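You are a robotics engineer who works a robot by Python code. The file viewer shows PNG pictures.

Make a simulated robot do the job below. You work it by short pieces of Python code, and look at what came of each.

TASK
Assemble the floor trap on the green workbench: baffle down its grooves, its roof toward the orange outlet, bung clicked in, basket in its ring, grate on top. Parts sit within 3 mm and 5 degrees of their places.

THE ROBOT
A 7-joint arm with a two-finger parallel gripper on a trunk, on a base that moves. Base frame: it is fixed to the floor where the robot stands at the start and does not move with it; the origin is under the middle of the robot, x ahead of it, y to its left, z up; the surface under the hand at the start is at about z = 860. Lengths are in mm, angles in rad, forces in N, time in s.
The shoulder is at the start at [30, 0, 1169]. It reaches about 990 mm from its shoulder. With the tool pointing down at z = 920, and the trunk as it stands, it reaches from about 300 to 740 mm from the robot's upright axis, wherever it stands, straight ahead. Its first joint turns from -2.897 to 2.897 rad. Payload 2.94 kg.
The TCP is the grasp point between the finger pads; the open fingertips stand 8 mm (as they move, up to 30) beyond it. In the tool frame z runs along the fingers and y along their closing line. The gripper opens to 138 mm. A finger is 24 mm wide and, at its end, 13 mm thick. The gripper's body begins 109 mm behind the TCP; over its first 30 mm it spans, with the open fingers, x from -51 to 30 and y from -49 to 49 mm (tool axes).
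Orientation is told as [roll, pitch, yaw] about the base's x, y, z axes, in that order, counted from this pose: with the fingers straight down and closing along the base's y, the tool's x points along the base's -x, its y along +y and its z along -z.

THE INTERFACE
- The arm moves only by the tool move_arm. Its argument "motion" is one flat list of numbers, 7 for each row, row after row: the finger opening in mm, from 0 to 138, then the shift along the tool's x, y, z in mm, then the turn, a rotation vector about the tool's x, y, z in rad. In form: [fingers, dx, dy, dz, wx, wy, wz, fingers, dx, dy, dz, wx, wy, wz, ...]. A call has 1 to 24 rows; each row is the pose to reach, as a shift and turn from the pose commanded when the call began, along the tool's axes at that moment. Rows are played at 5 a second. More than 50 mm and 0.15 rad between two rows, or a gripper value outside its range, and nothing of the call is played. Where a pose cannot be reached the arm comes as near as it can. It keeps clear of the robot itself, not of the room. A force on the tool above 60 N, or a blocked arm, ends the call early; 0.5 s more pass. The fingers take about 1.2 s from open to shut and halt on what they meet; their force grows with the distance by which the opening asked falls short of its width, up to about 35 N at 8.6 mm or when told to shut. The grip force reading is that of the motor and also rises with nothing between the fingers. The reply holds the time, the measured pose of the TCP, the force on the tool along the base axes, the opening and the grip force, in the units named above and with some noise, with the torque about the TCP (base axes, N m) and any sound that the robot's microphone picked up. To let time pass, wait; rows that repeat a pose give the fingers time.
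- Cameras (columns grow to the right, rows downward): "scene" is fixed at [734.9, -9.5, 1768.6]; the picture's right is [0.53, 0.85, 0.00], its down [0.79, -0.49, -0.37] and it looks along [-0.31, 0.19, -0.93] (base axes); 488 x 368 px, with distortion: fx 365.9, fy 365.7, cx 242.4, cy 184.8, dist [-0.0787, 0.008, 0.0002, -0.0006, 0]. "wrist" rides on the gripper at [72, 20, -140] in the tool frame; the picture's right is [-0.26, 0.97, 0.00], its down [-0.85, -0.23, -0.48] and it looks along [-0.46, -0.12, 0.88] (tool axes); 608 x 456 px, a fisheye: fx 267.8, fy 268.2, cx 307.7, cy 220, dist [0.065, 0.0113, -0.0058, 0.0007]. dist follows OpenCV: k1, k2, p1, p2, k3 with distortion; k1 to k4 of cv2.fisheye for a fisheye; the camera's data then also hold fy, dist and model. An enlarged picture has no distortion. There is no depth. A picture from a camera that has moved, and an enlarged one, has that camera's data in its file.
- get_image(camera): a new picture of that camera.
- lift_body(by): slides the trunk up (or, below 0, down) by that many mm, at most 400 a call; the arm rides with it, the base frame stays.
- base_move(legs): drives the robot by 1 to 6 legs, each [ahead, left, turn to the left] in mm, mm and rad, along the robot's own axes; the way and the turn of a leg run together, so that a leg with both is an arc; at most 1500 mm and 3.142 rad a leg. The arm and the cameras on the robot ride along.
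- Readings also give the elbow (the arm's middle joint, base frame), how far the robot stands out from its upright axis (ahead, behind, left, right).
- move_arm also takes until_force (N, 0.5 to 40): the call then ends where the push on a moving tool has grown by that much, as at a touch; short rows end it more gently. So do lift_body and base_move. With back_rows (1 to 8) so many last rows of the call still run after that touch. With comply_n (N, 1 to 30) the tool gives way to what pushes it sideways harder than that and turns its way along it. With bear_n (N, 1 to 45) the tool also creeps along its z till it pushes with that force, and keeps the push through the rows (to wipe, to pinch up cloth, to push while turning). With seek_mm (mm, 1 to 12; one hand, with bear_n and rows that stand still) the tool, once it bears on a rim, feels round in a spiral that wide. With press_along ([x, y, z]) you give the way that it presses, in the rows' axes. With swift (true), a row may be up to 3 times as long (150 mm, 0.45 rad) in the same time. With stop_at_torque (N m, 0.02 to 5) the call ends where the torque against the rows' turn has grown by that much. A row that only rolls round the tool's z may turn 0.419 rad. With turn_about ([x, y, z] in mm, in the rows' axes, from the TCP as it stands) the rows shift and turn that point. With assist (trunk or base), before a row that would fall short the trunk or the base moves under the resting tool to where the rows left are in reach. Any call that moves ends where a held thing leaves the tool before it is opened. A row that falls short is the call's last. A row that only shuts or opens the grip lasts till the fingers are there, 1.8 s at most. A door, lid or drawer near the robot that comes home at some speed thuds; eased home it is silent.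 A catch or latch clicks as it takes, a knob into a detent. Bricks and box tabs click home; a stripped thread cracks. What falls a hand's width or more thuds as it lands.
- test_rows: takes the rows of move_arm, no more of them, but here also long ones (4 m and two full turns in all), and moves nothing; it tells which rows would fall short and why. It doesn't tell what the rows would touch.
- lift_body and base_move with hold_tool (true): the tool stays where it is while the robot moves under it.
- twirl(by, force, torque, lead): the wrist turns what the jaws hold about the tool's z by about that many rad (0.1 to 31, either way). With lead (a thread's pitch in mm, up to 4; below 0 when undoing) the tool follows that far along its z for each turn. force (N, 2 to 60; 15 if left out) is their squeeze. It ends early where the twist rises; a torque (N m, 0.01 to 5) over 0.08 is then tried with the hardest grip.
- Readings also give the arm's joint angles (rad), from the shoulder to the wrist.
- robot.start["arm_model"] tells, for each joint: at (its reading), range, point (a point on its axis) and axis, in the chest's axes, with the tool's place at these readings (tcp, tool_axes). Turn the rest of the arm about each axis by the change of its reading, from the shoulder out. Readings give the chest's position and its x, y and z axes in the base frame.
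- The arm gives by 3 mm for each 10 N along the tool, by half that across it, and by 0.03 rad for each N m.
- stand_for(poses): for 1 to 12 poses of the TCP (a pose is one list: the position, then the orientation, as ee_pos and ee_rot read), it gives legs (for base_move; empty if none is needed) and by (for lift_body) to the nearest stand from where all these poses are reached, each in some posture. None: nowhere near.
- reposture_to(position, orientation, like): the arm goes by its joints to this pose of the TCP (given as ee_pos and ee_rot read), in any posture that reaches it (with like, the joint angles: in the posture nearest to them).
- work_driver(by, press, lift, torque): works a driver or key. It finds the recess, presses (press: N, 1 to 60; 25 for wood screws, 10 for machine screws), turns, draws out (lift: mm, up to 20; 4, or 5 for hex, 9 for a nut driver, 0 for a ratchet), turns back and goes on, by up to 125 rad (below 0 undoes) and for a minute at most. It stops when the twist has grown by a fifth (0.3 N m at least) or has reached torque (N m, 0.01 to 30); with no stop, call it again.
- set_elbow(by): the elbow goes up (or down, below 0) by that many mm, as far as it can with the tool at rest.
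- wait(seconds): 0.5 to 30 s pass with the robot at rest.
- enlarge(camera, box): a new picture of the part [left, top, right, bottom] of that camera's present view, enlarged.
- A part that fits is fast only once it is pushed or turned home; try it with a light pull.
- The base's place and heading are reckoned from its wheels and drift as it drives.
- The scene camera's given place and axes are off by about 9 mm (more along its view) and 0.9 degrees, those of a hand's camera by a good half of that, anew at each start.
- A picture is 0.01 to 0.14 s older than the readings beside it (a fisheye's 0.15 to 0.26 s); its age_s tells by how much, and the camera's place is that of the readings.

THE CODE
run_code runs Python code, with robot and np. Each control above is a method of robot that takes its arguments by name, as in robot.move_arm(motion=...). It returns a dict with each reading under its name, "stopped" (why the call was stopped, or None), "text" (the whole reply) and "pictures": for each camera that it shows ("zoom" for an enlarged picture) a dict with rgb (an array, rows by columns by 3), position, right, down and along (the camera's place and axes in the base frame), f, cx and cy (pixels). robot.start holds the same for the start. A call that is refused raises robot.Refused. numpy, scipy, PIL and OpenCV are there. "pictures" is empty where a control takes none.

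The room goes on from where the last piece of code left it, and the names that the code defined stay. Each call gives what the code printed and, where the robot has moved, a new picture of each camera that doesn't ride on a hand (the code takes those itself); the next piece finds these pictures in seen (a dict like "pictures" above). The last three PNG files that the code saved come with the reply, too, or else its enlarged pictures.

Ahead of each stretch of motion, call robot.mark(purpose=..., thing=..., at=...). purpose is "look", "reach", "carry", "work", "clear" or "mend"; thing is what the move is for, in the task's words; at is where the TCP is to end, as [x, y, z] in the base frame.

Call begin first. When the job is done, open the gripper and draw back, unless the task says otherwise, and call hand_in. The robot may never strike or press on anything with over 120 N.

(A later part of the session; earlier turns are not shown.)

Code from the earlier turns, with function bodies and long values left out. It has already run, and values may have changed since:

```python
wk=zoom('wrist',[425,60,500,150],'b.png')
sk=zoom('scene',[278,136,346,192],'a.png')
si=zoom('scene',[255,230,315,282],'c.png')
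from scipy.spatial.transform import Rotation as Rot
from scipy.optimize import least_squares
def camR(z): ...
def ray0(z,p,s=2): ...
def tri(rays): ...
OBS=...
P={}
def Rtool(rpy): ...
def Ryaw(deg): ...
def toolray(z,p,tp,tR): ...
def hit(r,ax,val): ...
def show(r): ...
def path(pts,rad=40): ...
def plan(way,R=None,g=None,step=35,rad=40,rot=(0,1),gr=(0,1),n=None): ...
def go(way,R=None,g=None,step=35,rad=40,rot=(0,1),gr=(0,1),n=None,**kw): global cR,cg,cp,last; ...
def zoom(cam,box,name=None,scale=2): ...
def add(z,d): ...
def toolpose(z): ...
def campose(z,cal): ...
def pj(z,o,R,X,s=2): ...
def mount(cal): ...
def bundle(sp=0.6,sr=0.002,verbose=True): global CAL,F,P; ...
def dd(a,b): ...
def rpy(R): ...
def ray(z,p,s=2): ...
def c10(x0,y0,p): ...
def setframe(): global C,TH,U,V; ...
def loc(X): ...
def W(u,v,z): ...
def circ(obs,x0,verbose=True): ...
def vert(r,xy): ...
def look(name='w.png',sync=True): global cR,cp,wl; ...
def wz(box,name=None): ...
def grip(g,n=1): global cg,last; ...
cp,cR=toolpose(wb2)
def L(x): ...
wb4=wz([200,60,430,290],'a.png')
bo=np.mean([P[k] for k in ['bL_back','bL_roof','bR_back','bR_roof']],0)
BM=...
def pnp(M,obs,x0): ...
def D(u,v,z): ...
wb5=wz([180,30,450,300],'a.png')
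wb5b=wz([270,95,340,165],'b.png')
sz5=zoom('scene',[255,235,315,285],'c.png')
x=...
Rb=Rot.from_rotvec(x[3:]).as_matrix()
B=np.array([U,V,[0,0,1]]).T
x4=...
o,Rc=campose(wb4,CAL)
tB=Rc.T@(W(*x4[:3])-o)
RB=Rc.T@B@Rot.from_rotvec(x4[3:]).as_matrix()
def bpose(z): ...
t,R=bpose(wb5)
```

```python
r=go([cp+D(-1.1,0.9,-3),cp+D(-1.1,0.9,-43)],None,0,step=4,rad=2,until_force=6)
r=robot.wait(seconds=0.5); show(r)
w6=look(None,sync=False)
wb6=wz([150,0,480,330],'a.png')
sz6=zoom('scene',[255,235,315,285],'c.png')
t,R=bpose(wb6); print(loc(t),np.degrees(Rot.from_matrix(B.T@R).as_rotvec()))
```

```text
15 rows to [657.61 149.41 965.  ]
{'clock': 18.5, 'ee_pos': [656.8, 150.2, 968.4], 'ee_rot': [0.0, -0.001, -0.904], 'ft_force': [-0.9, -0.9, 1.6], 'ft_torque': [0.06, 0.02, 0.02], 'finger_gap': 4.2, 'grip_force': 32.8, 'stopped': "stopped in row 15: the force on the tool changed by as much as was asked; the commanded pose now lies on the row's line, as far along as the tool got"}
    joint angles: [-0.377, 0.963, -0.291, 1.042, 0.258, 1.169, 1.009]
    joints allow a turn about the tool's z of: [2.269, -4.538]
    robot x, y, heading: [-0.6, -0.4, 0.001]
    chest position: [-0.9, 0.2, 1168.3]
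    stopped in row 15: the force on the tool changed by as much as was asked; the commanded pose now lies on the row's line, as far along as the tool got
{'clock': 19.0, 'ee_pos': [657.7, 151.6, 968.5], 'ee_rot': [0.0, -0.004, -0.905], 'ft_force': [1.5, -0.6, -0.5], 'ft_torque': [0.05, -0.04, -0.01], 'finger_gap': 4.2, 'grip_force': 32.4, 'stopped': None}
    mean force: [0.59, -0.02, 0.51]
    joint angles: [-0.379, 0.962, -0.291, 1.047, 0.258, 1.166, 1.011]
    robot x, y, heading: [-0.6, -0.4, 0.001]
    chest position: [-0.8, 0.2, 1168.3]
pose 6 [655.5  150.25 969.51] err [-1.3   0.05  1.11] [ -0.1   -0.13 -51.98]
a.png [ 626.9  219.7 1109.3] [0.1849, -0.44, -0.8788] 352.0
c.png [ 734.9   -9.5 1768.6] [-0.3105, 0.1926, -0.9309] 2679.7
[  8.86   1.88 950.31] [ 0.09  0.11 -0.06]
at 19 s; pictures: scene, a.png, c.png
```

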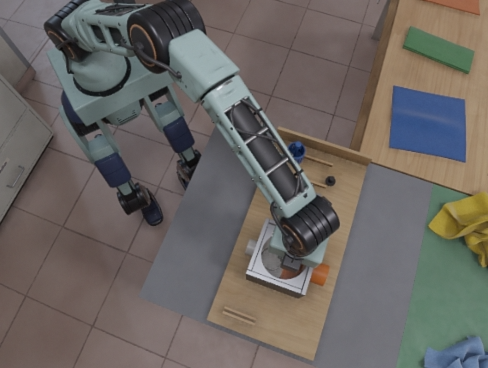

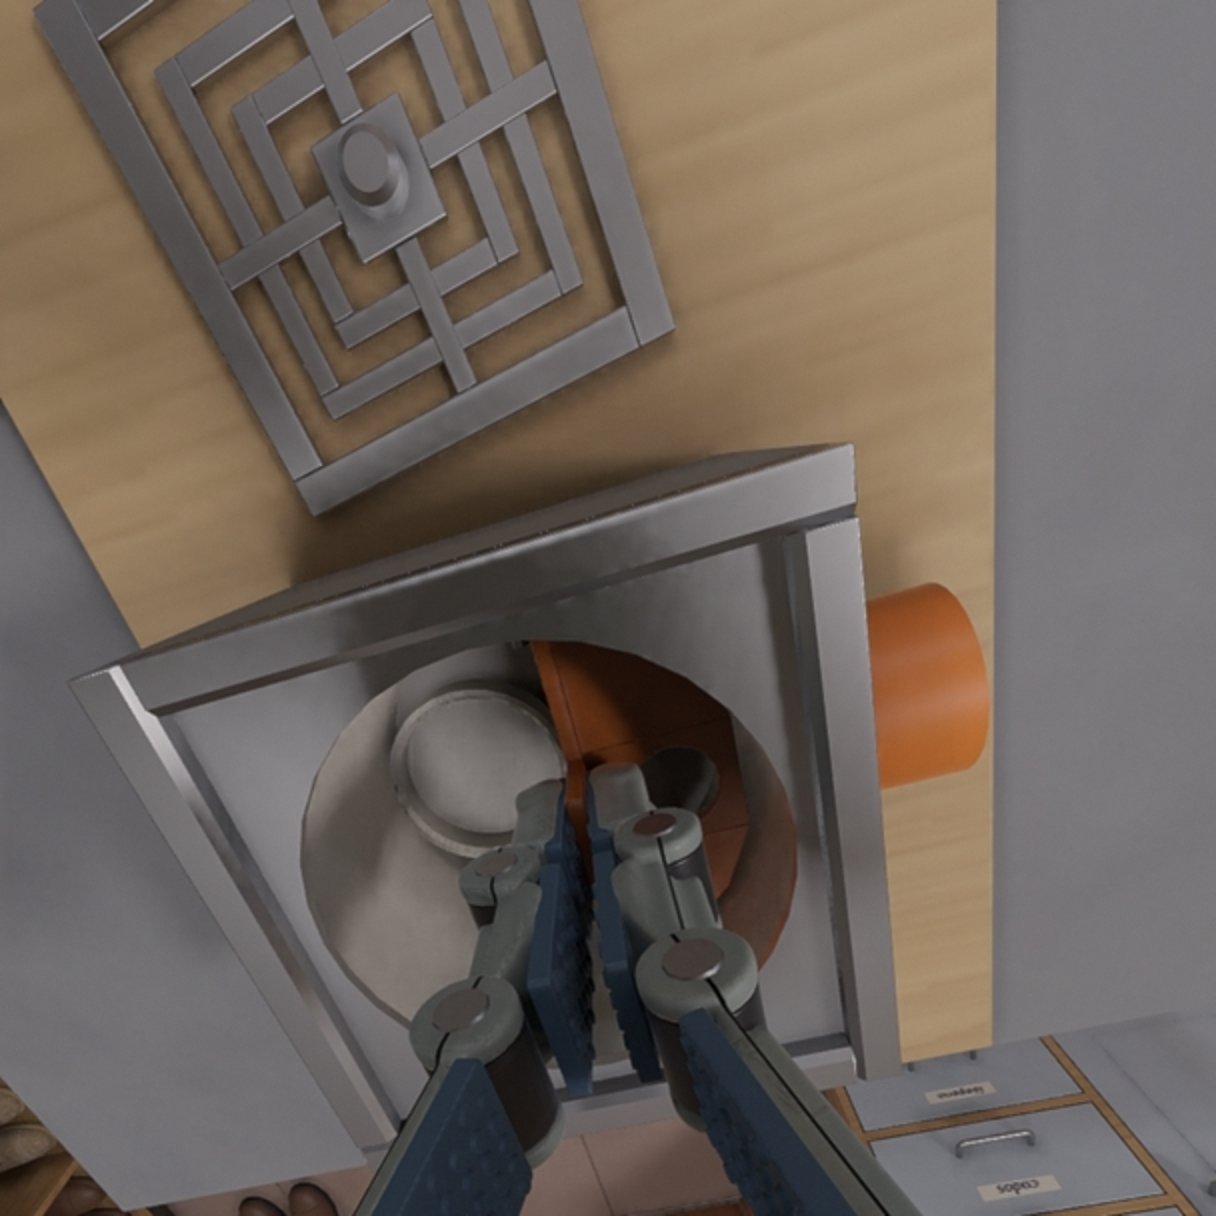

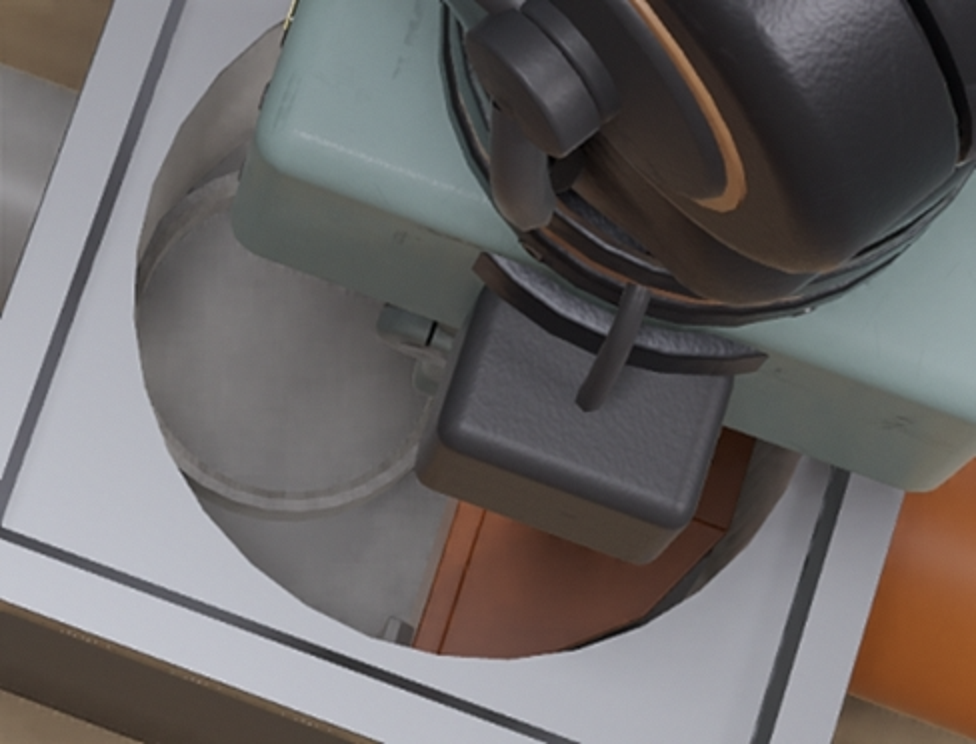

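```python
def fitpose(obs,pose,sp=1.0,sr=0.002):
    def res(x):
        cal=dict(CAL); cal['p']={**CAL['p'],pose:x}
        return np.concatenate([(pj(z,*campose(z,cal),P[k])-p)/1.5 for z,d in obs for k,p in d.items()]+[x[:3]/sp,x[3:]/sr])
    s=least_squares(res,np.zeros(6),x_scale='jac'); CAL['p'][pose]=s.x; print('fitpose',s.x[:3],np.degrees(s.x[3:]),np.abs(s.fun[:-6]).max()*1.5)
def truetool(z):
    o,Rc=campose(z,CAL); mo,mR=mount(CAL); R=Rc@mR.T; return o-R@mo,R
d6={'T1':(68,682),'T2':(854,443),'T3':(903,1075),'G3':(675,328),'G4':(316,516),'G1':(36,11)}
fitpose([(wb6,d6)],6)
t,R=bpose(wb6); print(loc(t),np.degrees(Rot.from_matrix(B.T@R).as_rotvec()))
print([pj(wb6,*campose(wb6,CAL),t+R@BM[k]) for k in ('roofL','roofR')])
for p in [(414,648),(438,652),(727,528)]: print(loc(hit(ray(sz6,p),2,950)))
print('baffle height',bo[2]-P['board'][2],'stop',P['gA_stop_in'][2])
# bung and basket shapes
print('bung',P['bung'],'basket',P['basket'])
fl=circ([(sk,[(661,595),(801,600),(730,657),(680,637),(782,638),(685,546)]),(wk,[(537,1015),(635,930),(590,1075),(676,950),(565,962),(548,1055)])],[542,371,893,14])
kt=circ([(sk,[(713,565),(787,565),(750,532),(750,598)]),(wk,[(625,1022),(704,1006),(672,976),(655,1056)])],[542,371,910,7])
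br=circ([(sk,[(156,190),(402,195),(278,301),(195,270),(365,268),(195,108)]),(wk,[(368,460),(570,240),(470,585),(673,325),(430,310),(600,530)])],[432,332,930,24])
bk=circ([(sk,[(259,108),(344,112),(301,73),(300,149)]),(wk,[(599,420),(711,380),(670,341),(640,464)])],[432,332,960,8])
print('knob bottom',vert(ray(wk,(544,420)),P['basket']),vert(ray(sk,(292,182)),P['basket']))
```

```text
fitpose [0.73 0.2  1.09] [ 0.08 -0.   -0.12] 1.8077579520390827
[  9.42   1.25 949.34] [0.19 0.14 0.05]
[array([730.14, 715.97]), array([749.  , 824.11])]
[  7.6  -46.25 950.  ]
[ 11.17 -45.56 950.  ]
[ 46.64 -12.93 950.  ]
baffle height 38.42055918211133 stop 911.316686997026
bung [541.5  371.52 910.71] basket [432.32 333.23 961.27]
circle [541.57 371.46 893.16] loc [ 55.46 246.   893.16] r 13.42 rms 0.34
circle [541.87 371.86 908.76] loc [ 55.94 246.13 908.76] r 7.09 rms 0.21
circle [432.48 333.4  925.48] loc [-53.89 283.34 925.48] r 24.0 rms 0.23
circle [432.55 333.76 958.91] loc [-53.61 283.58 958.91] r 8.02 rms 0.1
knob bottom [433.13 333.08 932.31] [434.21 334.86 930.53]
at 19 s; pictures: none, as the robot has not moved
```

```python
cp=np.array([657.6,149.4,969.5])
robot.mark(purpose='clear',thing='baffle',at=L([cp[0],cp[1],1010]))
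r=grip(16,1)
bg=np.array([541.6,371.6,0])-1.5*U
robot.mark(purpose='reach',thing='bung',at=L([bg[0],bg[1],912.5]))
r=go([[cp[0],cp[1],1045],[bg[0],bg[1],1030],[bg[0],bg[1],942]],Ryaw(TH),28,step=36,rad=50,rot=(0.15,0.9),gr=(0.2,0.8))
r=robot.wait(seconds=0.5)
w7=look('w.png',sync=False)
wb7=wz([240,120,390,270],'a.png')
sz7=zoom('scene',[255,230,315,282],'c.png')
```

```text
{'clock': 19.6, 'ee_pos': [657.1, 150.9, 967.6], 'ee_rot': [0.0, -0.004, -0.905], 'ft_force': [1.0, 0.2, 1.0], 'ft_torque': [0.02, 0.02, -0.01], 'finger_gap': 16.0, 'grip_force': 0.2, 'stopped': None}
    mean force: [0.56, 0.38, -0.04]
    joint angles: [-0.379, 0.963, -0.291, 1.047, 0.258, 1.164, 1.011]
    joints allow a turn about the tool's z of: [2.269, -4.538]
    robot x, y, heading: [-0.6, -0.4, 0.001]
    chest position: [-0.8, 0.2, 1168.3]
20 rows to [540.42 370.67 942.  ]
{'clock': 23.9, 'ee_pos': [540.2, 370.7, 938.1], 'ee_rot': [-0.003, 0.004, 0.663], 'ft_force': [-0.6, 0.4, 0.2], 'ft_torque': [0.03, 0.01, 0.01], 'finger_gap': 28.2, 'grip_force': 0.0, 'stopped': None}
    joint angles: [-0.607, 0.944, 0.04, 1.141, -0.04, 1.063, -0.014]
    joints allow a turn about the tool's z of: [3.491, -3.316]
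    robot x, y, heading: [-0.6, -0.4, 0.001]
    chest position: [-0.8, 0.2, 1168.4]
pose 7 [540.76 369.52 939.17] err [ 0.34 -1.15 -2.83] [-0.16  0.15 37.91]
a.png [ 471.7  341.6 1079.3] [0.4375, 0.1806, -0.8809] 1020.8
c.png [ 734.9   -9.5 1768.6] [-0.3105, 0.1926, -0.9309] 2579.2
at 24 s; pictures: scene, w.png, a.png, c.png
```

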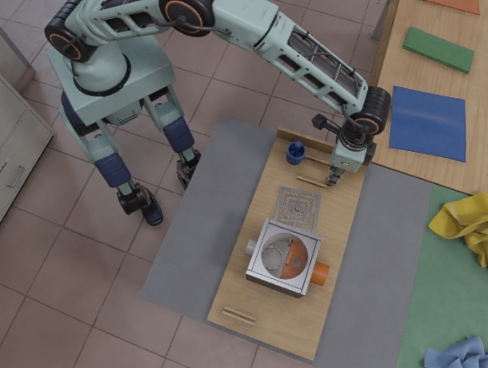

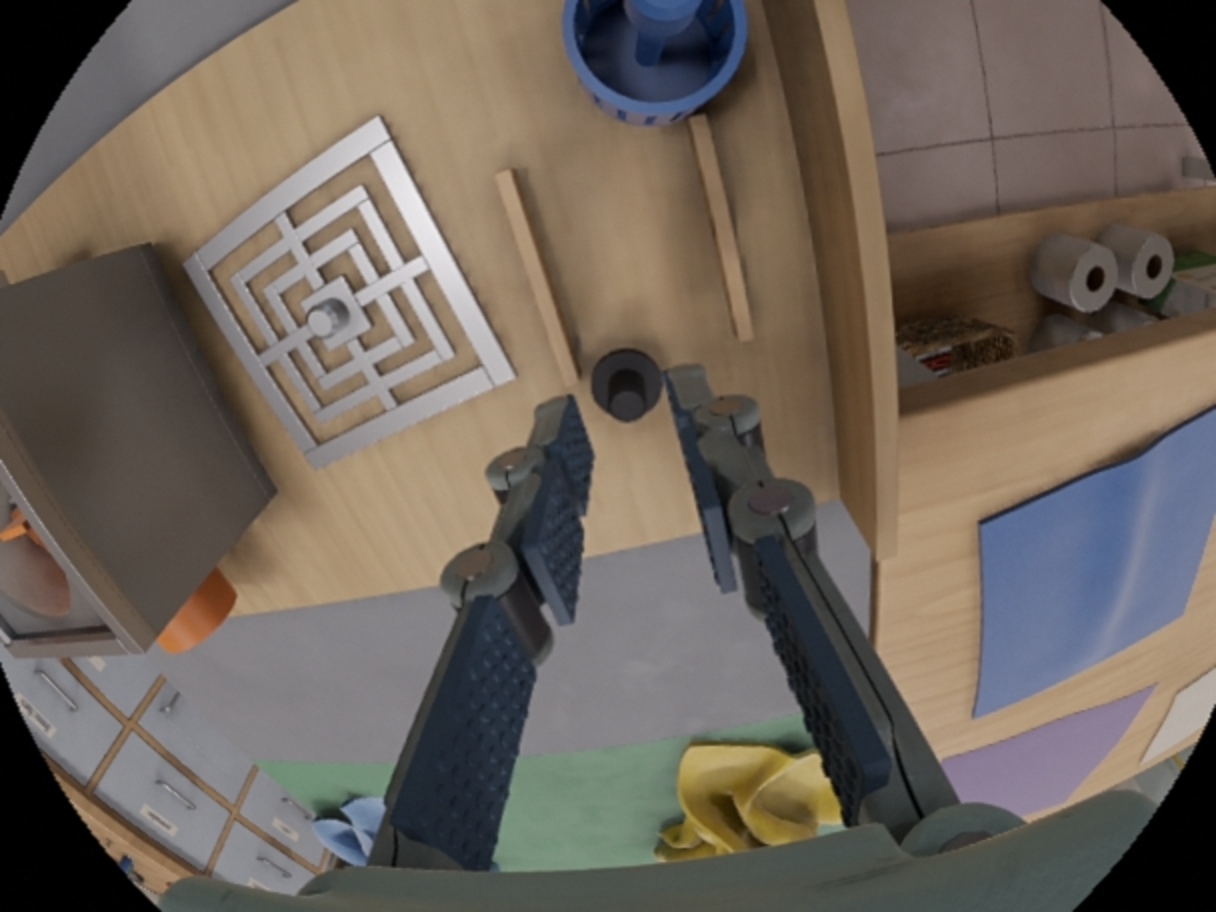

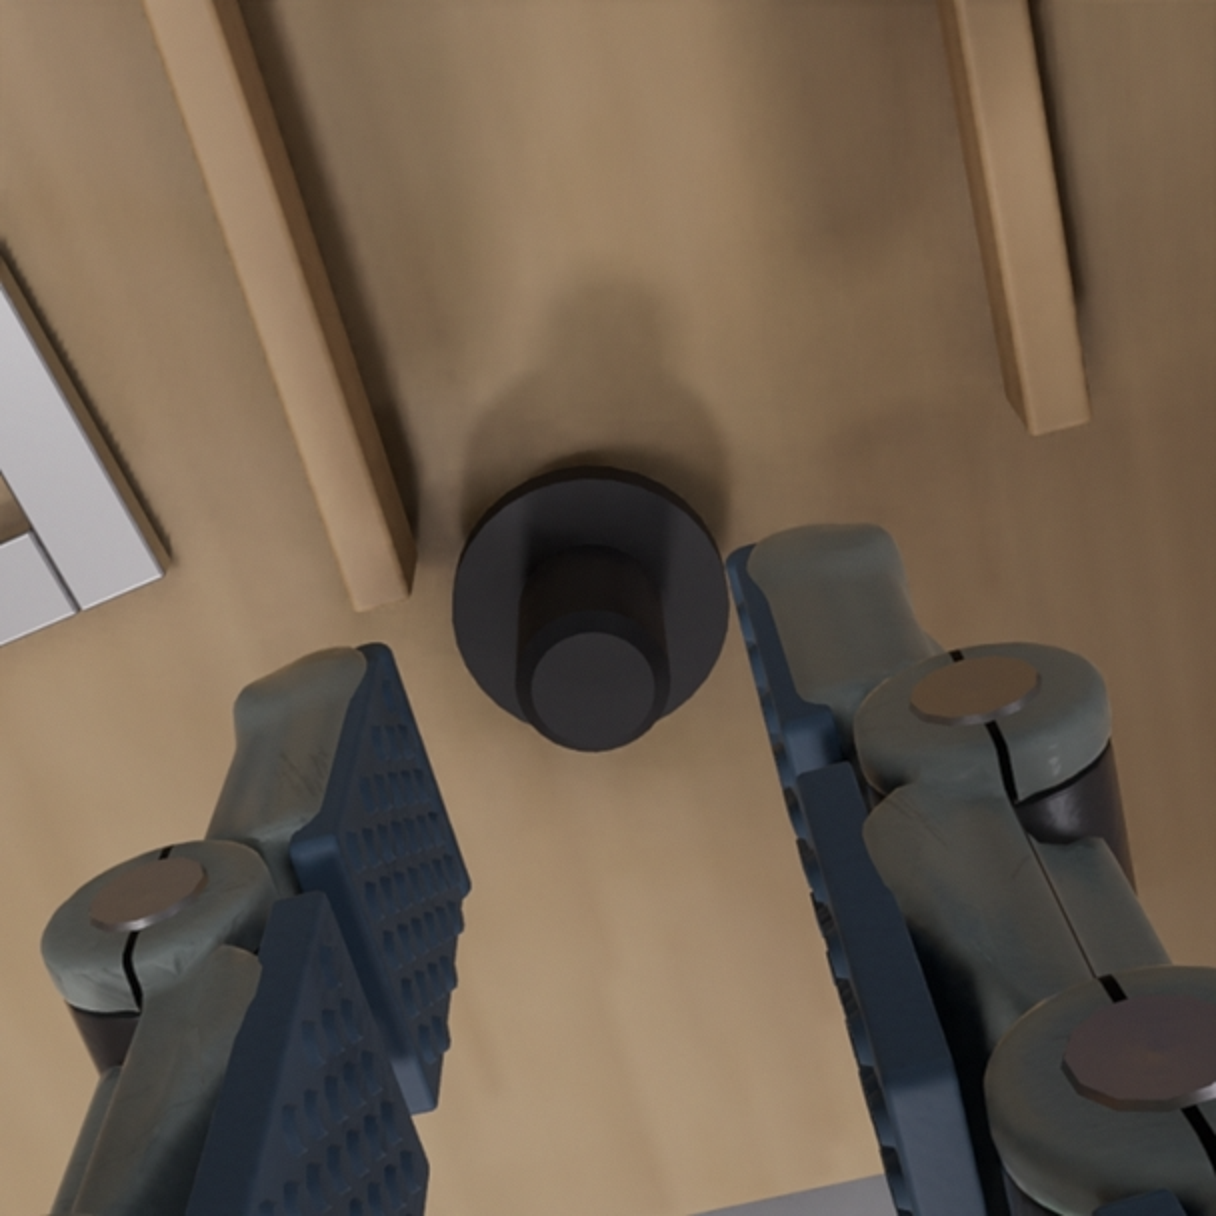

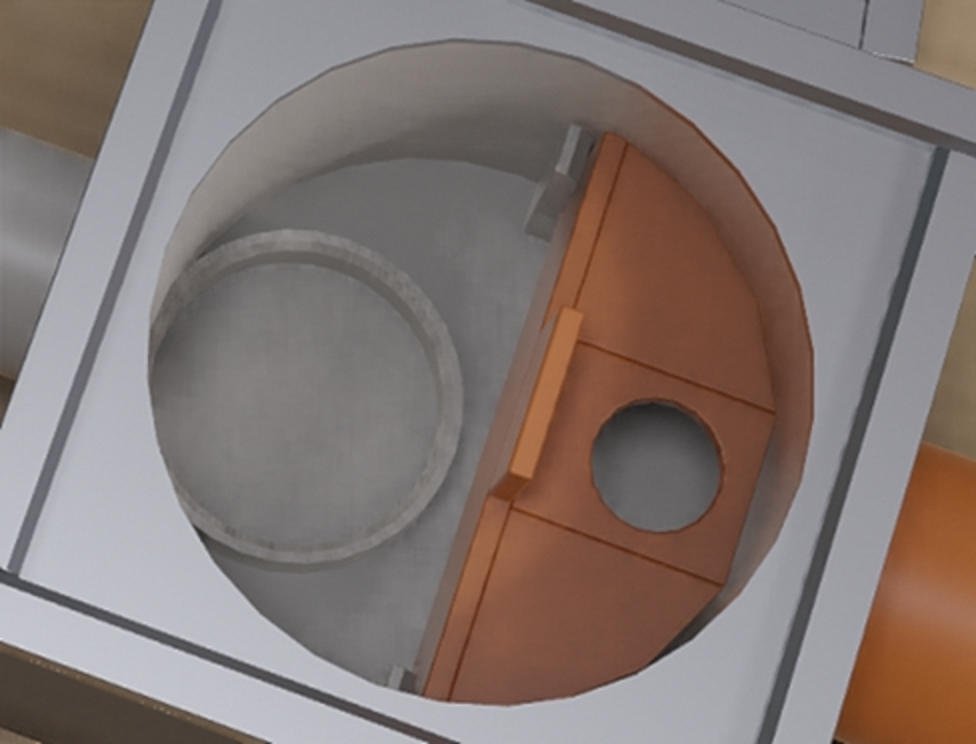

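```python
add(wb7,{'bung':(593,688),'G2':(163,574),'r2':(409,597),'r3':(1090,421)})
wg7=wz([85,50,275,240],'a.png')
bundle(verbose=False); setframe(); B=np.array([U,V,[0,0,1]]).T
for k in ['bung','G2','r2','r3']: print(k,P[k],[round(float(np.linalg.norm(pj(z,*campose(z,CAL),P[k])-p)),1) for z,p in OBS[k]])
fl=circ([(sk,[(661,595),(801,600),(730,657),(680,637),(782,638),(685,546)]),(wk,[(537,1015),(635,930),(590,1075),(676,950),(565,962),(548,1055)]),(wb7,[(452,605),(729,605),(590,478),(490,698),(690,698),(500,510),(685,512)])],[542,371,893,14])
t,R=truetool(wb7); print('tool',t,'bung in tool',R.T@(P['bung']-t),R.T@(fl[:3]-t))
xs=pnp(BM,[(sz7,{'bL_back':(604,131),'bL_roof':(626,140),'roofL':(775,413),'roofR':(724,584),'tabLr':(582,312),'tabLb':(562,306),'tabRr':(529,479),'tabRb':(508,472),'hole':(657,466)})],[10,0,950])
hole=circ([(sz7,[(591,462),(724,468),(660,399),(655,533),(610,420),(704,512),(610,512),(705,420)])],[675,163,949.5,11])
```

```text
a.png [ 471.7  341.6 1079.3] [0.4375, 0.1806, -0.8809] 573.5
cost 38.24447183589136 n 339 max 3.0868675380151878
s [  1.52 -11.54  -6.65] [-0.16 -0.61  0.05]
w [-3.56 -0.5   1.97] [ 0.09 -0.3   0.33]
sd w [0.35 2.07 3.75] [0.11 0.11 0.06] mount [  72.45   16.43 -138.02]
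0 [0.39 0.39 0.05] [-0.07 -0.06 -0.02]
1 [ 0.13 -0.38 -0.17] [ 0.08  0.01 -0.05]
2 [-0.02 -0.23  0.23] [-0.02  0.05  0.05]
4 [-0.05  0.1   1.18] [-0.   -0.04  0.  ]
5 [ 0.03  1.33 -1.85] [-0.01  0.03 -0.04]
7 [ 0.42 -0.07  0.19] [-0.01  0.08 -0.02]
C [649.76 143.33   0.  ] 38.08594327990145
bung [541.94 370.85 911.61] [1.2, 0.6, 0.7]
G2 [557.58 331.36 885.9 ] [0.8, 1.1, 0.6, 0.9]
r2 [547.22 354.18 894.14] [1.0, 2.6, 1.5, 0.6]
r3 [506.91 405.99 894.13] [0.9, 0.8, 0.2]
circle [541.92 370.82 893.97] loc [ 55.44 245.57 893.97] r 13.41 rms 0.28
tool [540.56 370.12 938.99] bung in tool [-1.6  -0.22 27.37] [-1.59 -0.2  45.01]
pnp [ 10.49   1.08 950.38] [-0.67  1.77  0.33] rms 0.88
circle [674.61 164.2  949.5 ] loc [ 32.43   1.09 949.5 ] r 10.51 rms 0.23
at 24 s; pictures: a.png
```

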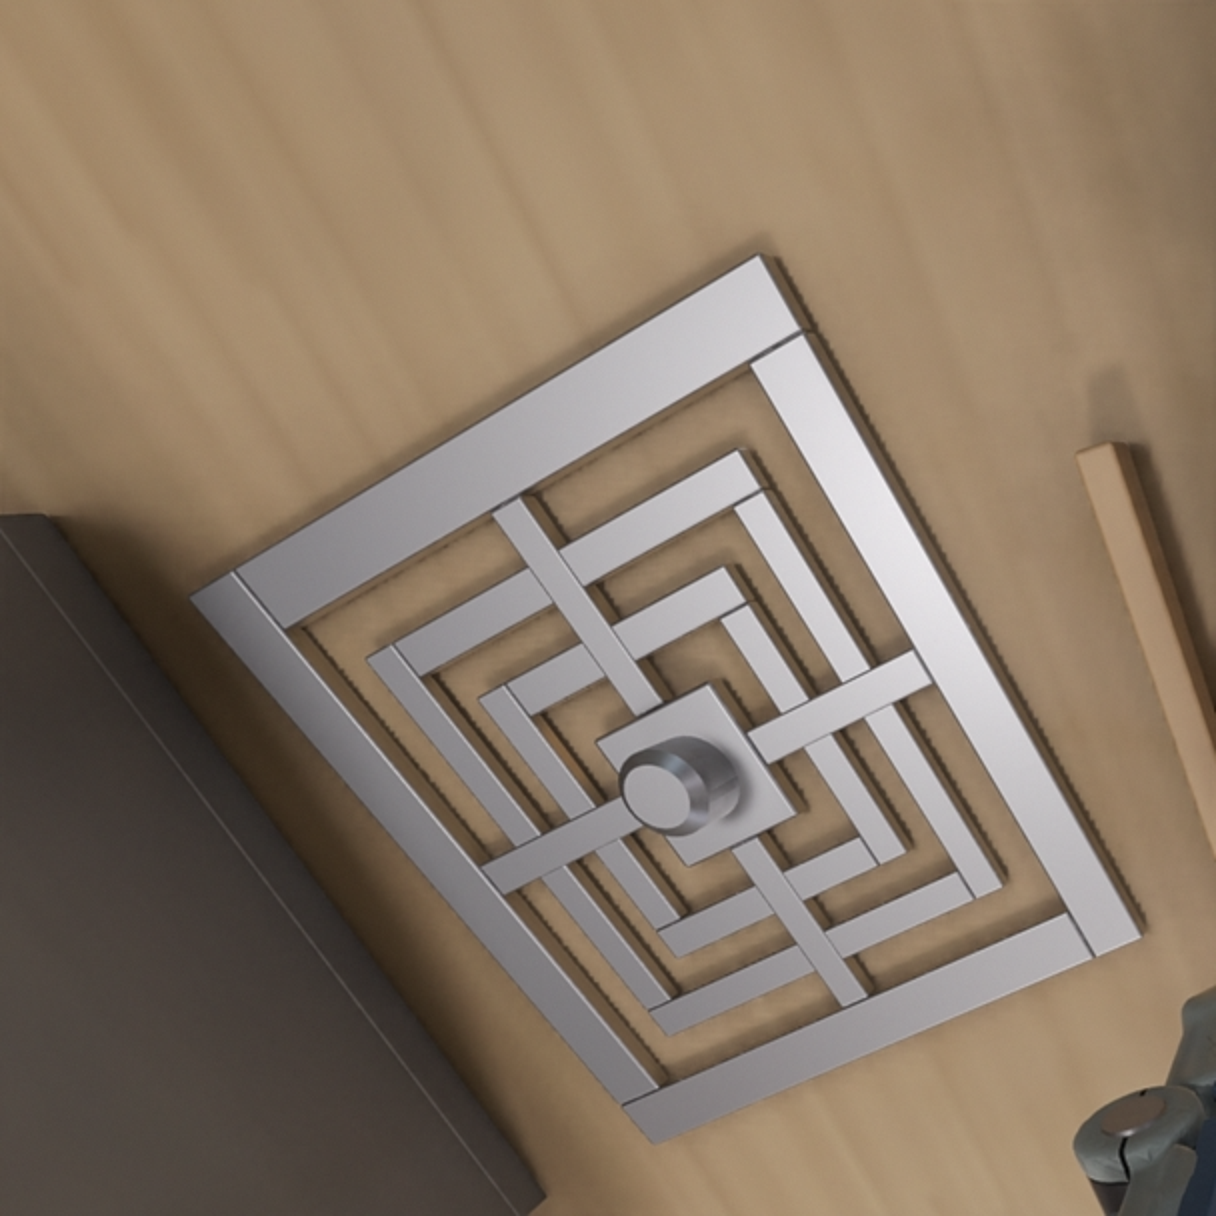

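```python
add(wg7,{'G1':(758,254),'G2':(1141,935),'G3':(654,1143),'G4':(190,597),'Gk':(656,796),'r1':(1112,443)})
cp=t.copy()
r=go([cp+D(0,-0.2,-26)],None,22,step=7,until_force=5)
if not r['stopped']:
    r=grip(0,2)
w8=look(None,sync=False)
wb8=wz([250,140,380,270],'a.png')
```

```text
5 rows to [540.68 369.96 912.99]
{'clock': 26.1, 'ee_pos': [542.2, 370.4, 913.8], 'ee_rot': [-0.003, 0.004, 0.663], 'ft_force': [-0.4, 0.1, 0.7], 'ft_torque': [0.01, 0.04, 0.03], 'finger_gap': 20.8, 'grip_force': 0.0, 'stopped': None}
    joint angles: [-0.607, 0.981, 0.04, 1.145, -0.042, 1.021, -0.014]
    joints allow a turn about the tool's z of: [3.491, -3.316]
    robot x, y, heading: [-0.6, -0.4, 0.001]
    chest position: [-0.8, 0.2, 1168.4]
{'clock': 27.1, 'ee_pos': [542.1, 370.4, 913.6], 'ee_rot': [-0.003, 0.004, 0.663], 'ft_force': [0.6, -0.4, -0.2], 'ft_torque': [0.01, 0.02, 0.0], 'finger_gap': 14.0, 'grip_force': 34.9, 'stopped': None}
    mean force: [0.04, -0.02, 0.13]
    joint angles: [-0.607, 0.981, 0.04, 1.147, -0.042, 1.021, -0.014]
    joints allow a turn about the tool's z of: [3.491, -3.316]
    robot x, y, heading: [-0.6, -0.4, 0.001]
    chest position: [-0.8, 0.2, 1168.4]
pose 8 [541.14 369.49 915.11] err [ 0.46 -0.47  2.13] [-0.14  0.27 38.  ]
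a.png [ 472.4  341.6 1055.4] [0.4355, 0.1804, -0.8819] 1201.7
at 27 s; pictures: scene, a.png
```

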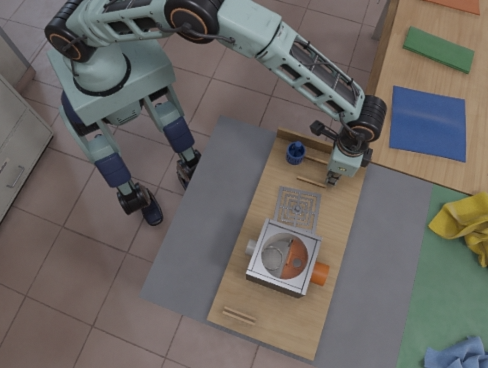

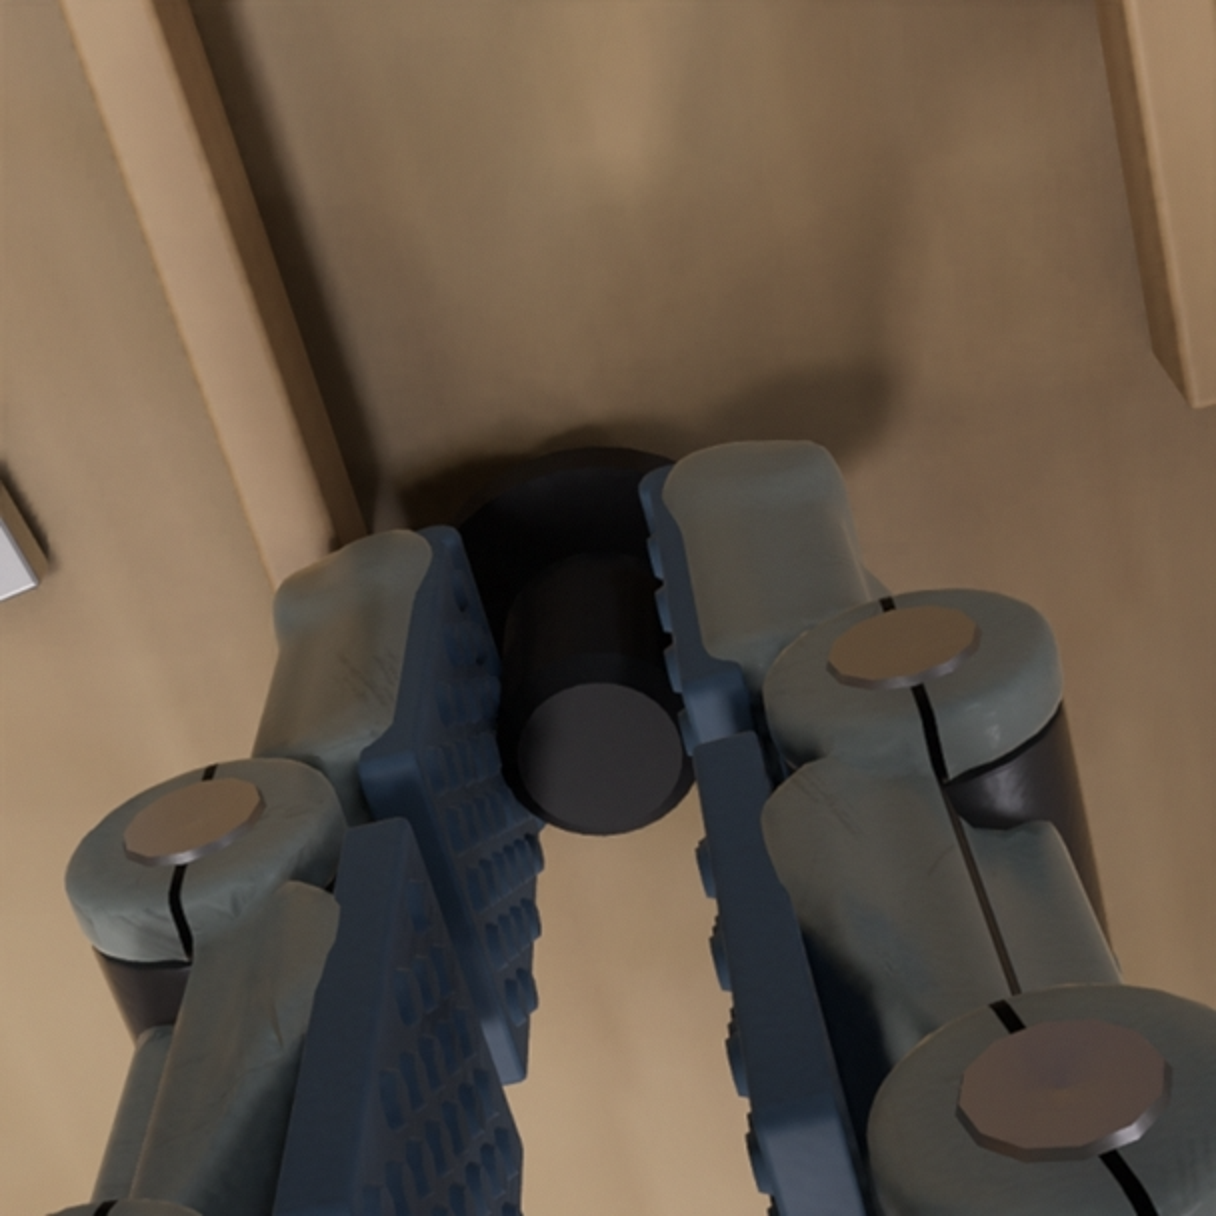

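```python
fitpose([(wb8,{'G2':(39,585)})],8)
t,R=truetool(wb8); kb=R.T@(hit(ray(wb8,(601,758)),2,P['bung'][2])-t); print(t,'knob top in tool',kb)
robot.mark(purpose='carry',thing='bung',at=L(W(30.8,1.1,974)))
r=go([[cp[0],cp[1],1052],W(30.8,1.1,1058),W(30.8,1.1,1008)],Ryaw(TH),0,step=32,rad=70)
r=robot.wait(seconds=0.5)
w9=look('w.png',sync=False)
wb9=wz([150,0,480,330],'a.png')
wb9b=wz([260,120,370,230],'b.png')
```

```text
fitpose [ 0.36 -0.44  0.04] [0.02 0.02 0.  ] 0.07514592446796087
[540.61 369.7  914.84] knob top in tool [-2.18 -0.19  3.22]
17 rows to [ 673.32  163.2  1008.  ]
{'clock': 30.9, 'ee_pos': [675.8, 164.2, 1009.2], 'ee_rot': [-0.003, 0.004, 0.663], 'ft_force': [0.0, 0.0, 0.0], 'ft_torque': [-0.01, 0.0, 0.01], 'finger_gap': 14.0, 'grip_force': 34.1, 'stopped': None}
    joint angles: [-0.237, 0.991, 0.033, 0.84, -0.033, 1.316, -0.398]
    joints allow a turn about the tool's z of: [3.665, -2.793]
    robot x, y, heading: [-0.6, -0.4, 0.001]
    chest position: [-0.8, 0.2, 1168.4]
pose 9 [ 674.21  164.78 1010.93] err [0.89 1.58 2.93] [-0.06  0.16 38.05]
a.png [ 605.4  136.5 1151.1] [0.436, 0.1829, -0.8812] 352.0
b.png [ 605.4  136.5 1151.1] [0.436, 0.1829, -0.8812] 1407.2
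at 31 s; pictures: scene, w.png, a.png, b.png
```

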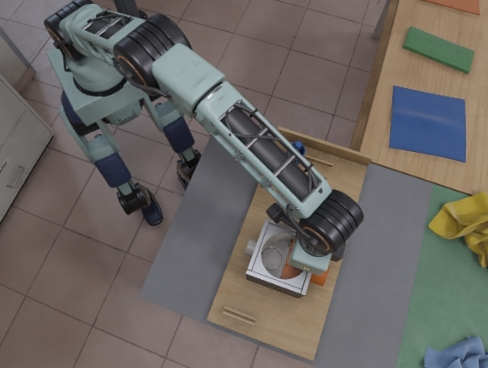

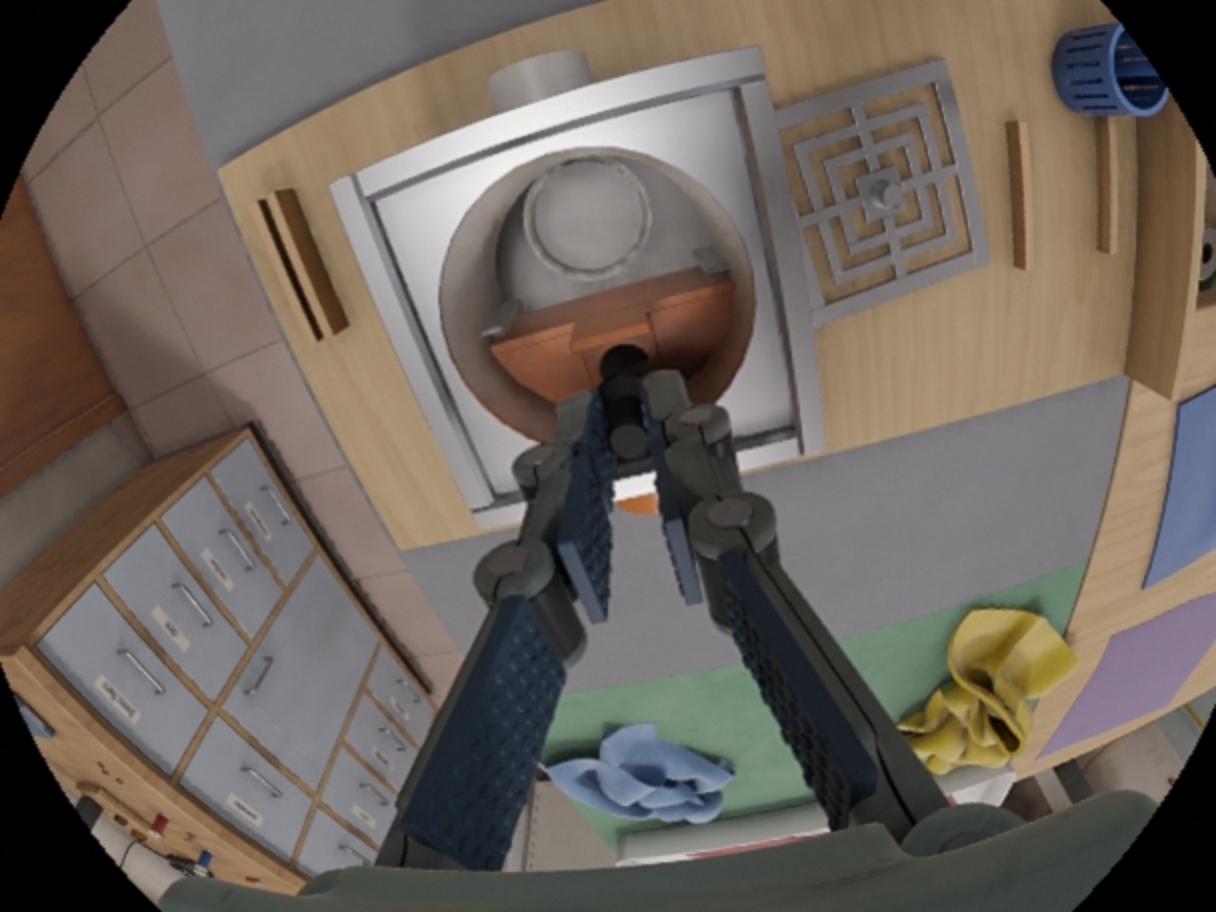

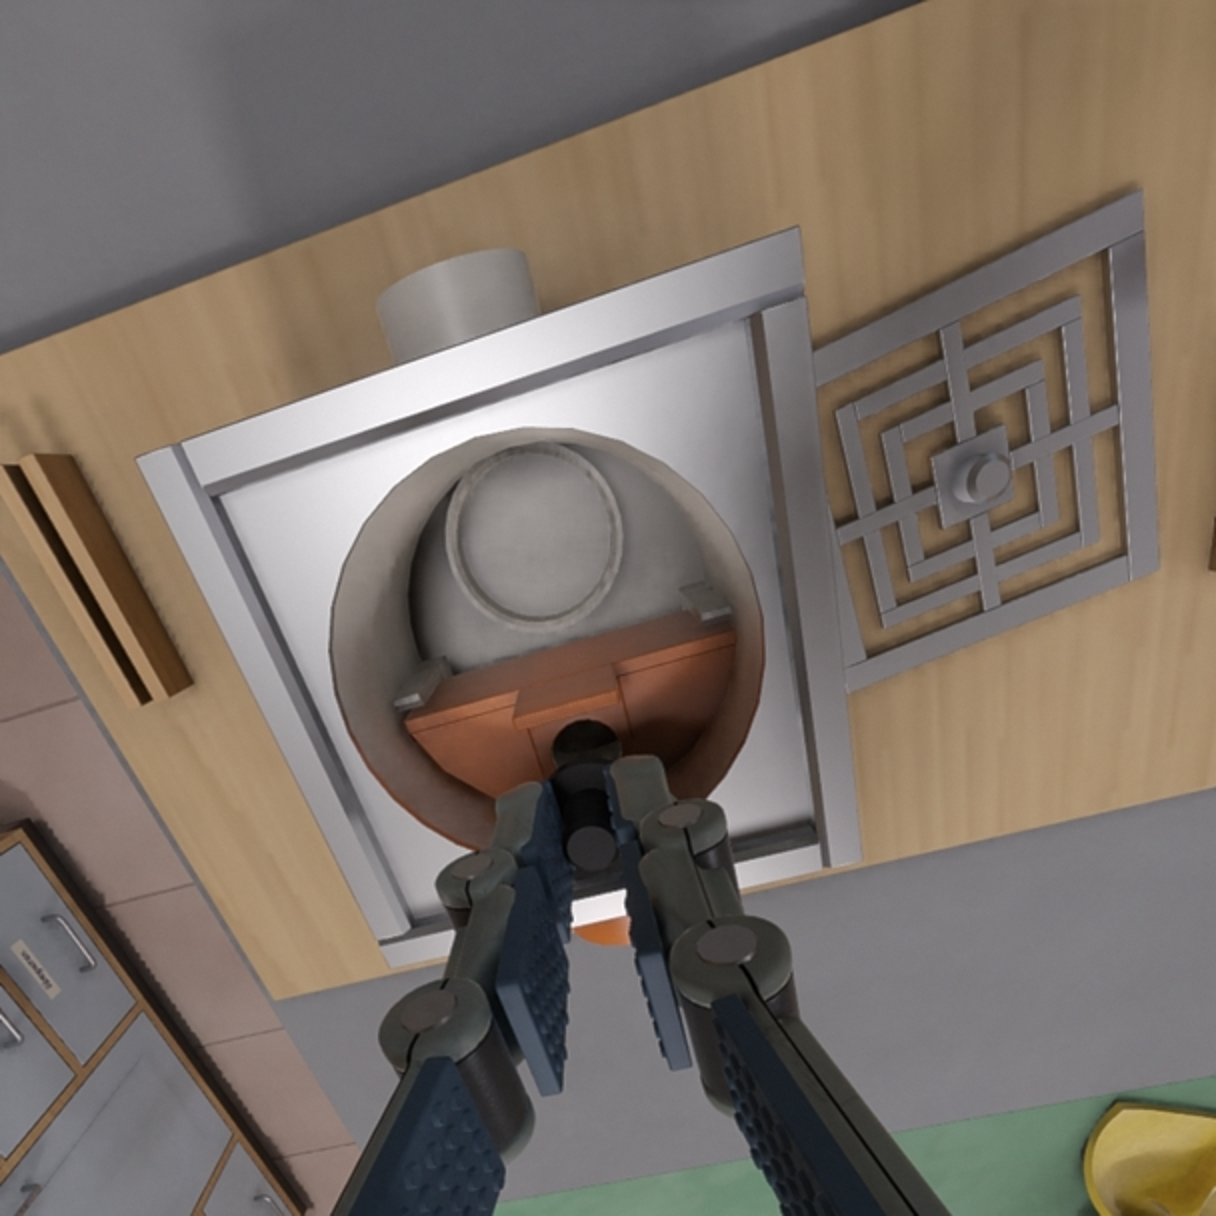

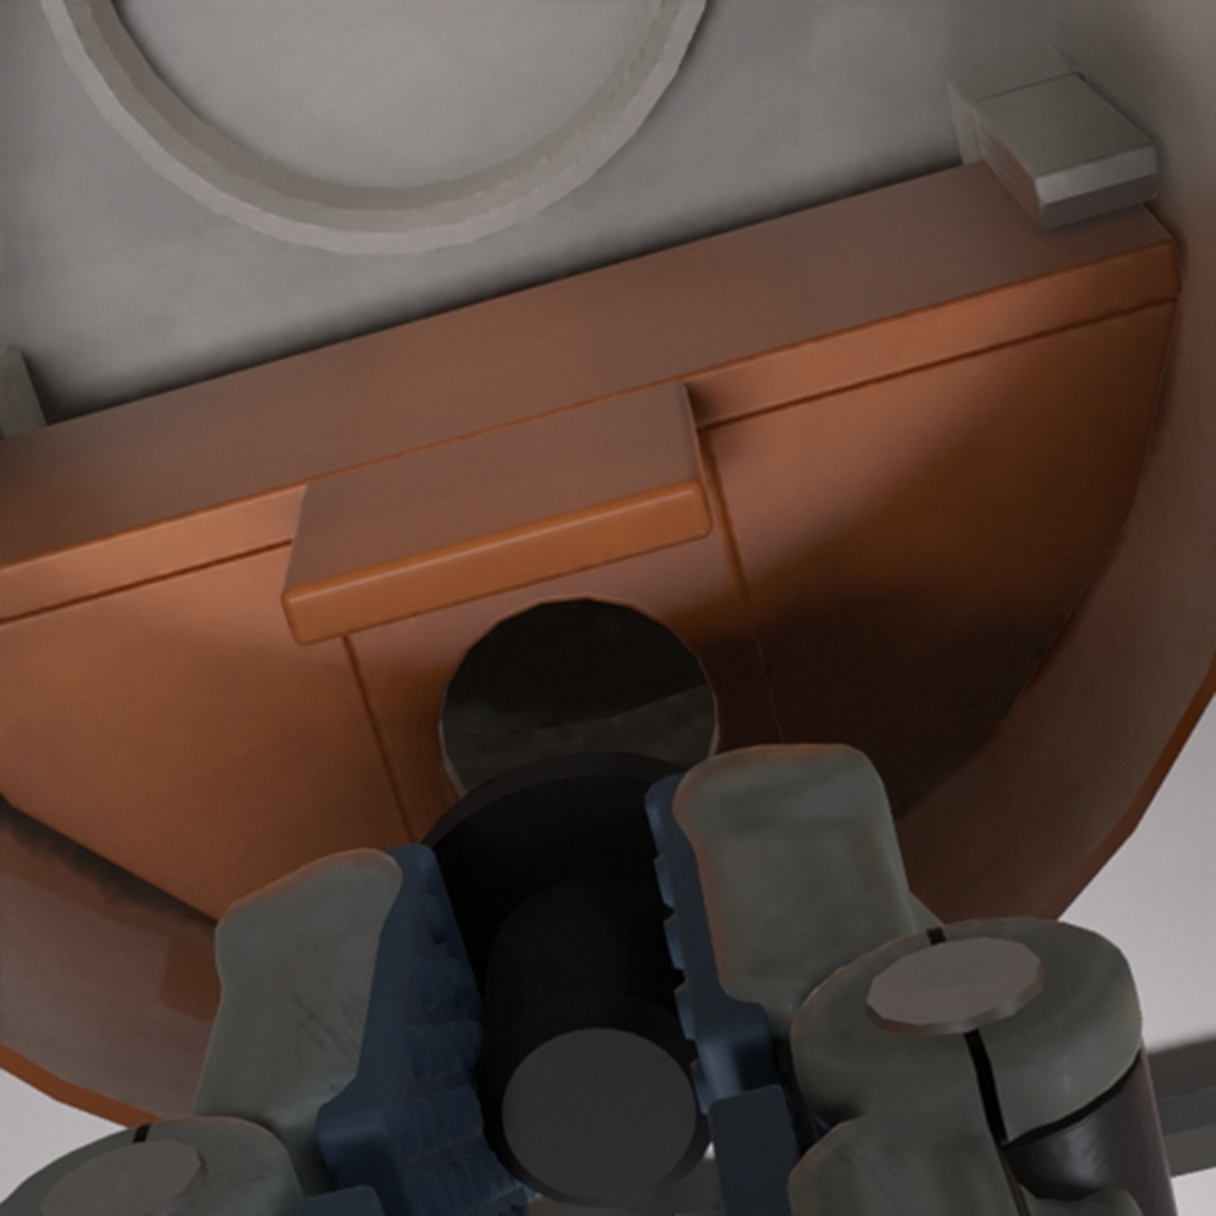

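```python
add(wb9,{'T1':(799,225),'T2':(862,862),'T3':(391,968),'T4':(136,458),'G1':(1142,187),'G2':(1159,570),'Gk':(990,478)})
add(wb9b,{'gA_top_in':(1036,179),'gA_wall_in':(1153,146)})
bundle(verbose=False); setframe(); B=np.array([U,V,[0,0,1]]).T
xs=pnp(BM,[(sz7,{'bL_back':(604,131),'bL_roof':(626,140),'roofL':(775,413),'roofR':(724,584),'tabLr':(582,312),'tabLb':(562,306),'tabRr':(529,479),'tabRb':(508,472),'hole':(657,466)}),(wb9b,{'bL_back':(1173,238),'bL_roof':(1179,295),'tabLb':(703,479),'tabLr':(712,533),'tabRb':(281,594),'tabRr':(298,646)})],[10,0,950])
hole=circ([(sz7,[(591,462),(724,468),(660,399),(655,533),(610,420),(704,512),(610,512),(705,420)]),(wb9b,[(441,720),(575,598),(718,712),(470,647),(675,633),(452,778)])],[675,163,949.5,11])
h2=circ([(wb9b,[(441,720),(575,598),(718,712),(470,647),(675,633),(452,778)])],[675,163,949.7,11])
t,R=truetool(wb9); o,d=ray(wb9b,(599,1112)); kb=hit((R.T@(o-t),R.T@d),2,3.2); print('tool',loc(t),kb,'bung bottom',loc(t+R@(kb+[0,0,29])))
ring=circ([(si,[(290,229),(464,398),(305,563),(415,282),(196,262),(415,517),(200,527)]),(wb4,[(364,590),(470,477),(485,708),(400,674),(398,506)]),(wb9b,[(375,254),(100,113),(630,133),(200,203),(540,211)]),(wb9,[(444,530),(624,535),(535,443)])],[630,130,905,28])
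ringi=circ([(wb9b,[(375,230),(120,100),(612,120),(215,185),(530,188)]),(si,[(290,248),(445,398),(305,547)])],[630,130,905,25])
```

```text
cost 45.46099562943344 n 375 max 3.3679431975669623
s [  1.62 -11.96  -6.67] [-0.18 -0.6   0.08]
w [-3.39 -0.62  1.94] [ 0.08 -0.36  0.33]
sd w [0.29 2.06 3.74] [0.1  0.09 0.05] mount [  72.52   16.63 -138.  ]
0 [ 0.45  0.46 -0.06] [-0.06 -0.03 -0.01]
1 [ 0.2  -0.26 -0.37] [ 0.08  0.02 -0.03]
2 [ 0.03 -0.13  0.11] [-0.03  0.05  0.05]
4 [0.   0.16 1.04] [-0.   -0.04  0.  ]
5 [ 0.07  1.44 -2.02] [-0.    0.02 -0.05]
7 [0.5  0.07 0.05] [-0.03  0.11 -0.05]
9 [-0.14 -0.78  0.82] [ 0.02 -0.06 -0.03]
C [649.74 143.41   0.  ] 38.06369393872805
pnp [ 10.48   1.21 950.67] [-0.86  1.84  0.11] rms 1.78
circle [674.59 164.52 948.53] loc [ 32.59   1.3  948.53] r 10.47 rms 0.19
circle [674.17 164.33 949.7 ] loc [ 32.14   1.42 949.7 ] r 10.33 rms 0.06
tool [  32.03    1.54 1009.81] [-1.88 -0.14  3.2 ] bung bottom [ 33.81   1.33 977.6 ]
circle [630.54 128.44 907.06] loc [-24.34   0.05 907.06] r 27.86 rms 0.29
circle [631.05 128.27 909.56] loc [-24.05  -0.39 909.56] r 24.96 rms 0.37
at 31 s; pictures: none, as the robot has not moved
```

```python
cp=t.copy()
r=go([cp+D(-1.5,-0.1,-6),cp+D(-1.5,-0.1,-38)],None,0,step=4,rad=3,until_force=6)
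cp0=cp.copy()
r=robot.wait(seconds=0.5); show(r)
w10=look(None,sync=False)
wb10=wz([150,0,480,330],'a.png')
wb10b=wz([250,120,380,250],'b.png')
t,R=truetool(wb10);print('tool',loc(t),'bung bottom',loc(t+R@(kb+[0,0,29])))
```

```text
13 rows to [672.89 163.36 971.81]
{'clock': 34.3, 'ee_pos': [675.1, 162.9, 977.7], 'ee_rot': [-0.009, -0.004, 0.664], 'ft_force': [0.8, -1.3, 0.1], 'ft_torque': [0.0, -0.08, 0.0], 'finger_gap': 14.0, 'grip_force': 35.2, 'stopped': "stopped in row 12: the force on the tool changed by as much as was asked; the commanded pose now lies on the row's line, as far along as the tool got"}
    joint angles: [-0.237, 1.0, 0.033, 0.913, -0.037, 1.223, -0.396]
    joints allow a turn about the tool's z of: [3.665, -2.793]
    robot x, y, heading: [-0.6, -0.4, 0.001]
    chest position: [-0.7, 0.1, 1168.3]
    stopped in row 12: the force on the tool changed by as much as was asked; the commanded pose now lies on the row's line, as far along as the tool got
{'clock': 34.8, 'ee_pos': [674.3, 163.2, 979.3], 'ee_rot': [-0.003, -0.001, 0.662], 'ft_force': [2.1, -1.0, -0.7], 'ft_torque': [-0.06, -0.12, 0.03], 'finger_gap': 14.0, 'grip_force': 34.4, 'stopped': None}
    mean force: [1.29, -1.44, -0.38]
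    joint angles: [-0.234, 1.002, 0.035, 0.906, -0.035, 1.232, -0.398]
    robot x, y, heading: [-0.6, -0.4, 0.001]
    chest position: [-0.5, 0.0, 1168.3]
pose 10 [673.65 163.41 979.04] err [-1.45  0.51  1.34] [-0.18 -0.14 38.06]
a.png [ 604.1  134.9 1118.8] [0.4406, 0.1843, -0.8786] 352.0
b.png [ 604.1  134.9 1118.8] [0.4406, 0.1843, -0.8786] 1185.9
tool [ 31.16   1.   979.04] bung bottom [ 33.12   0.76 946.84]
at 35 s; pictures: scene, a.png, b.png
```

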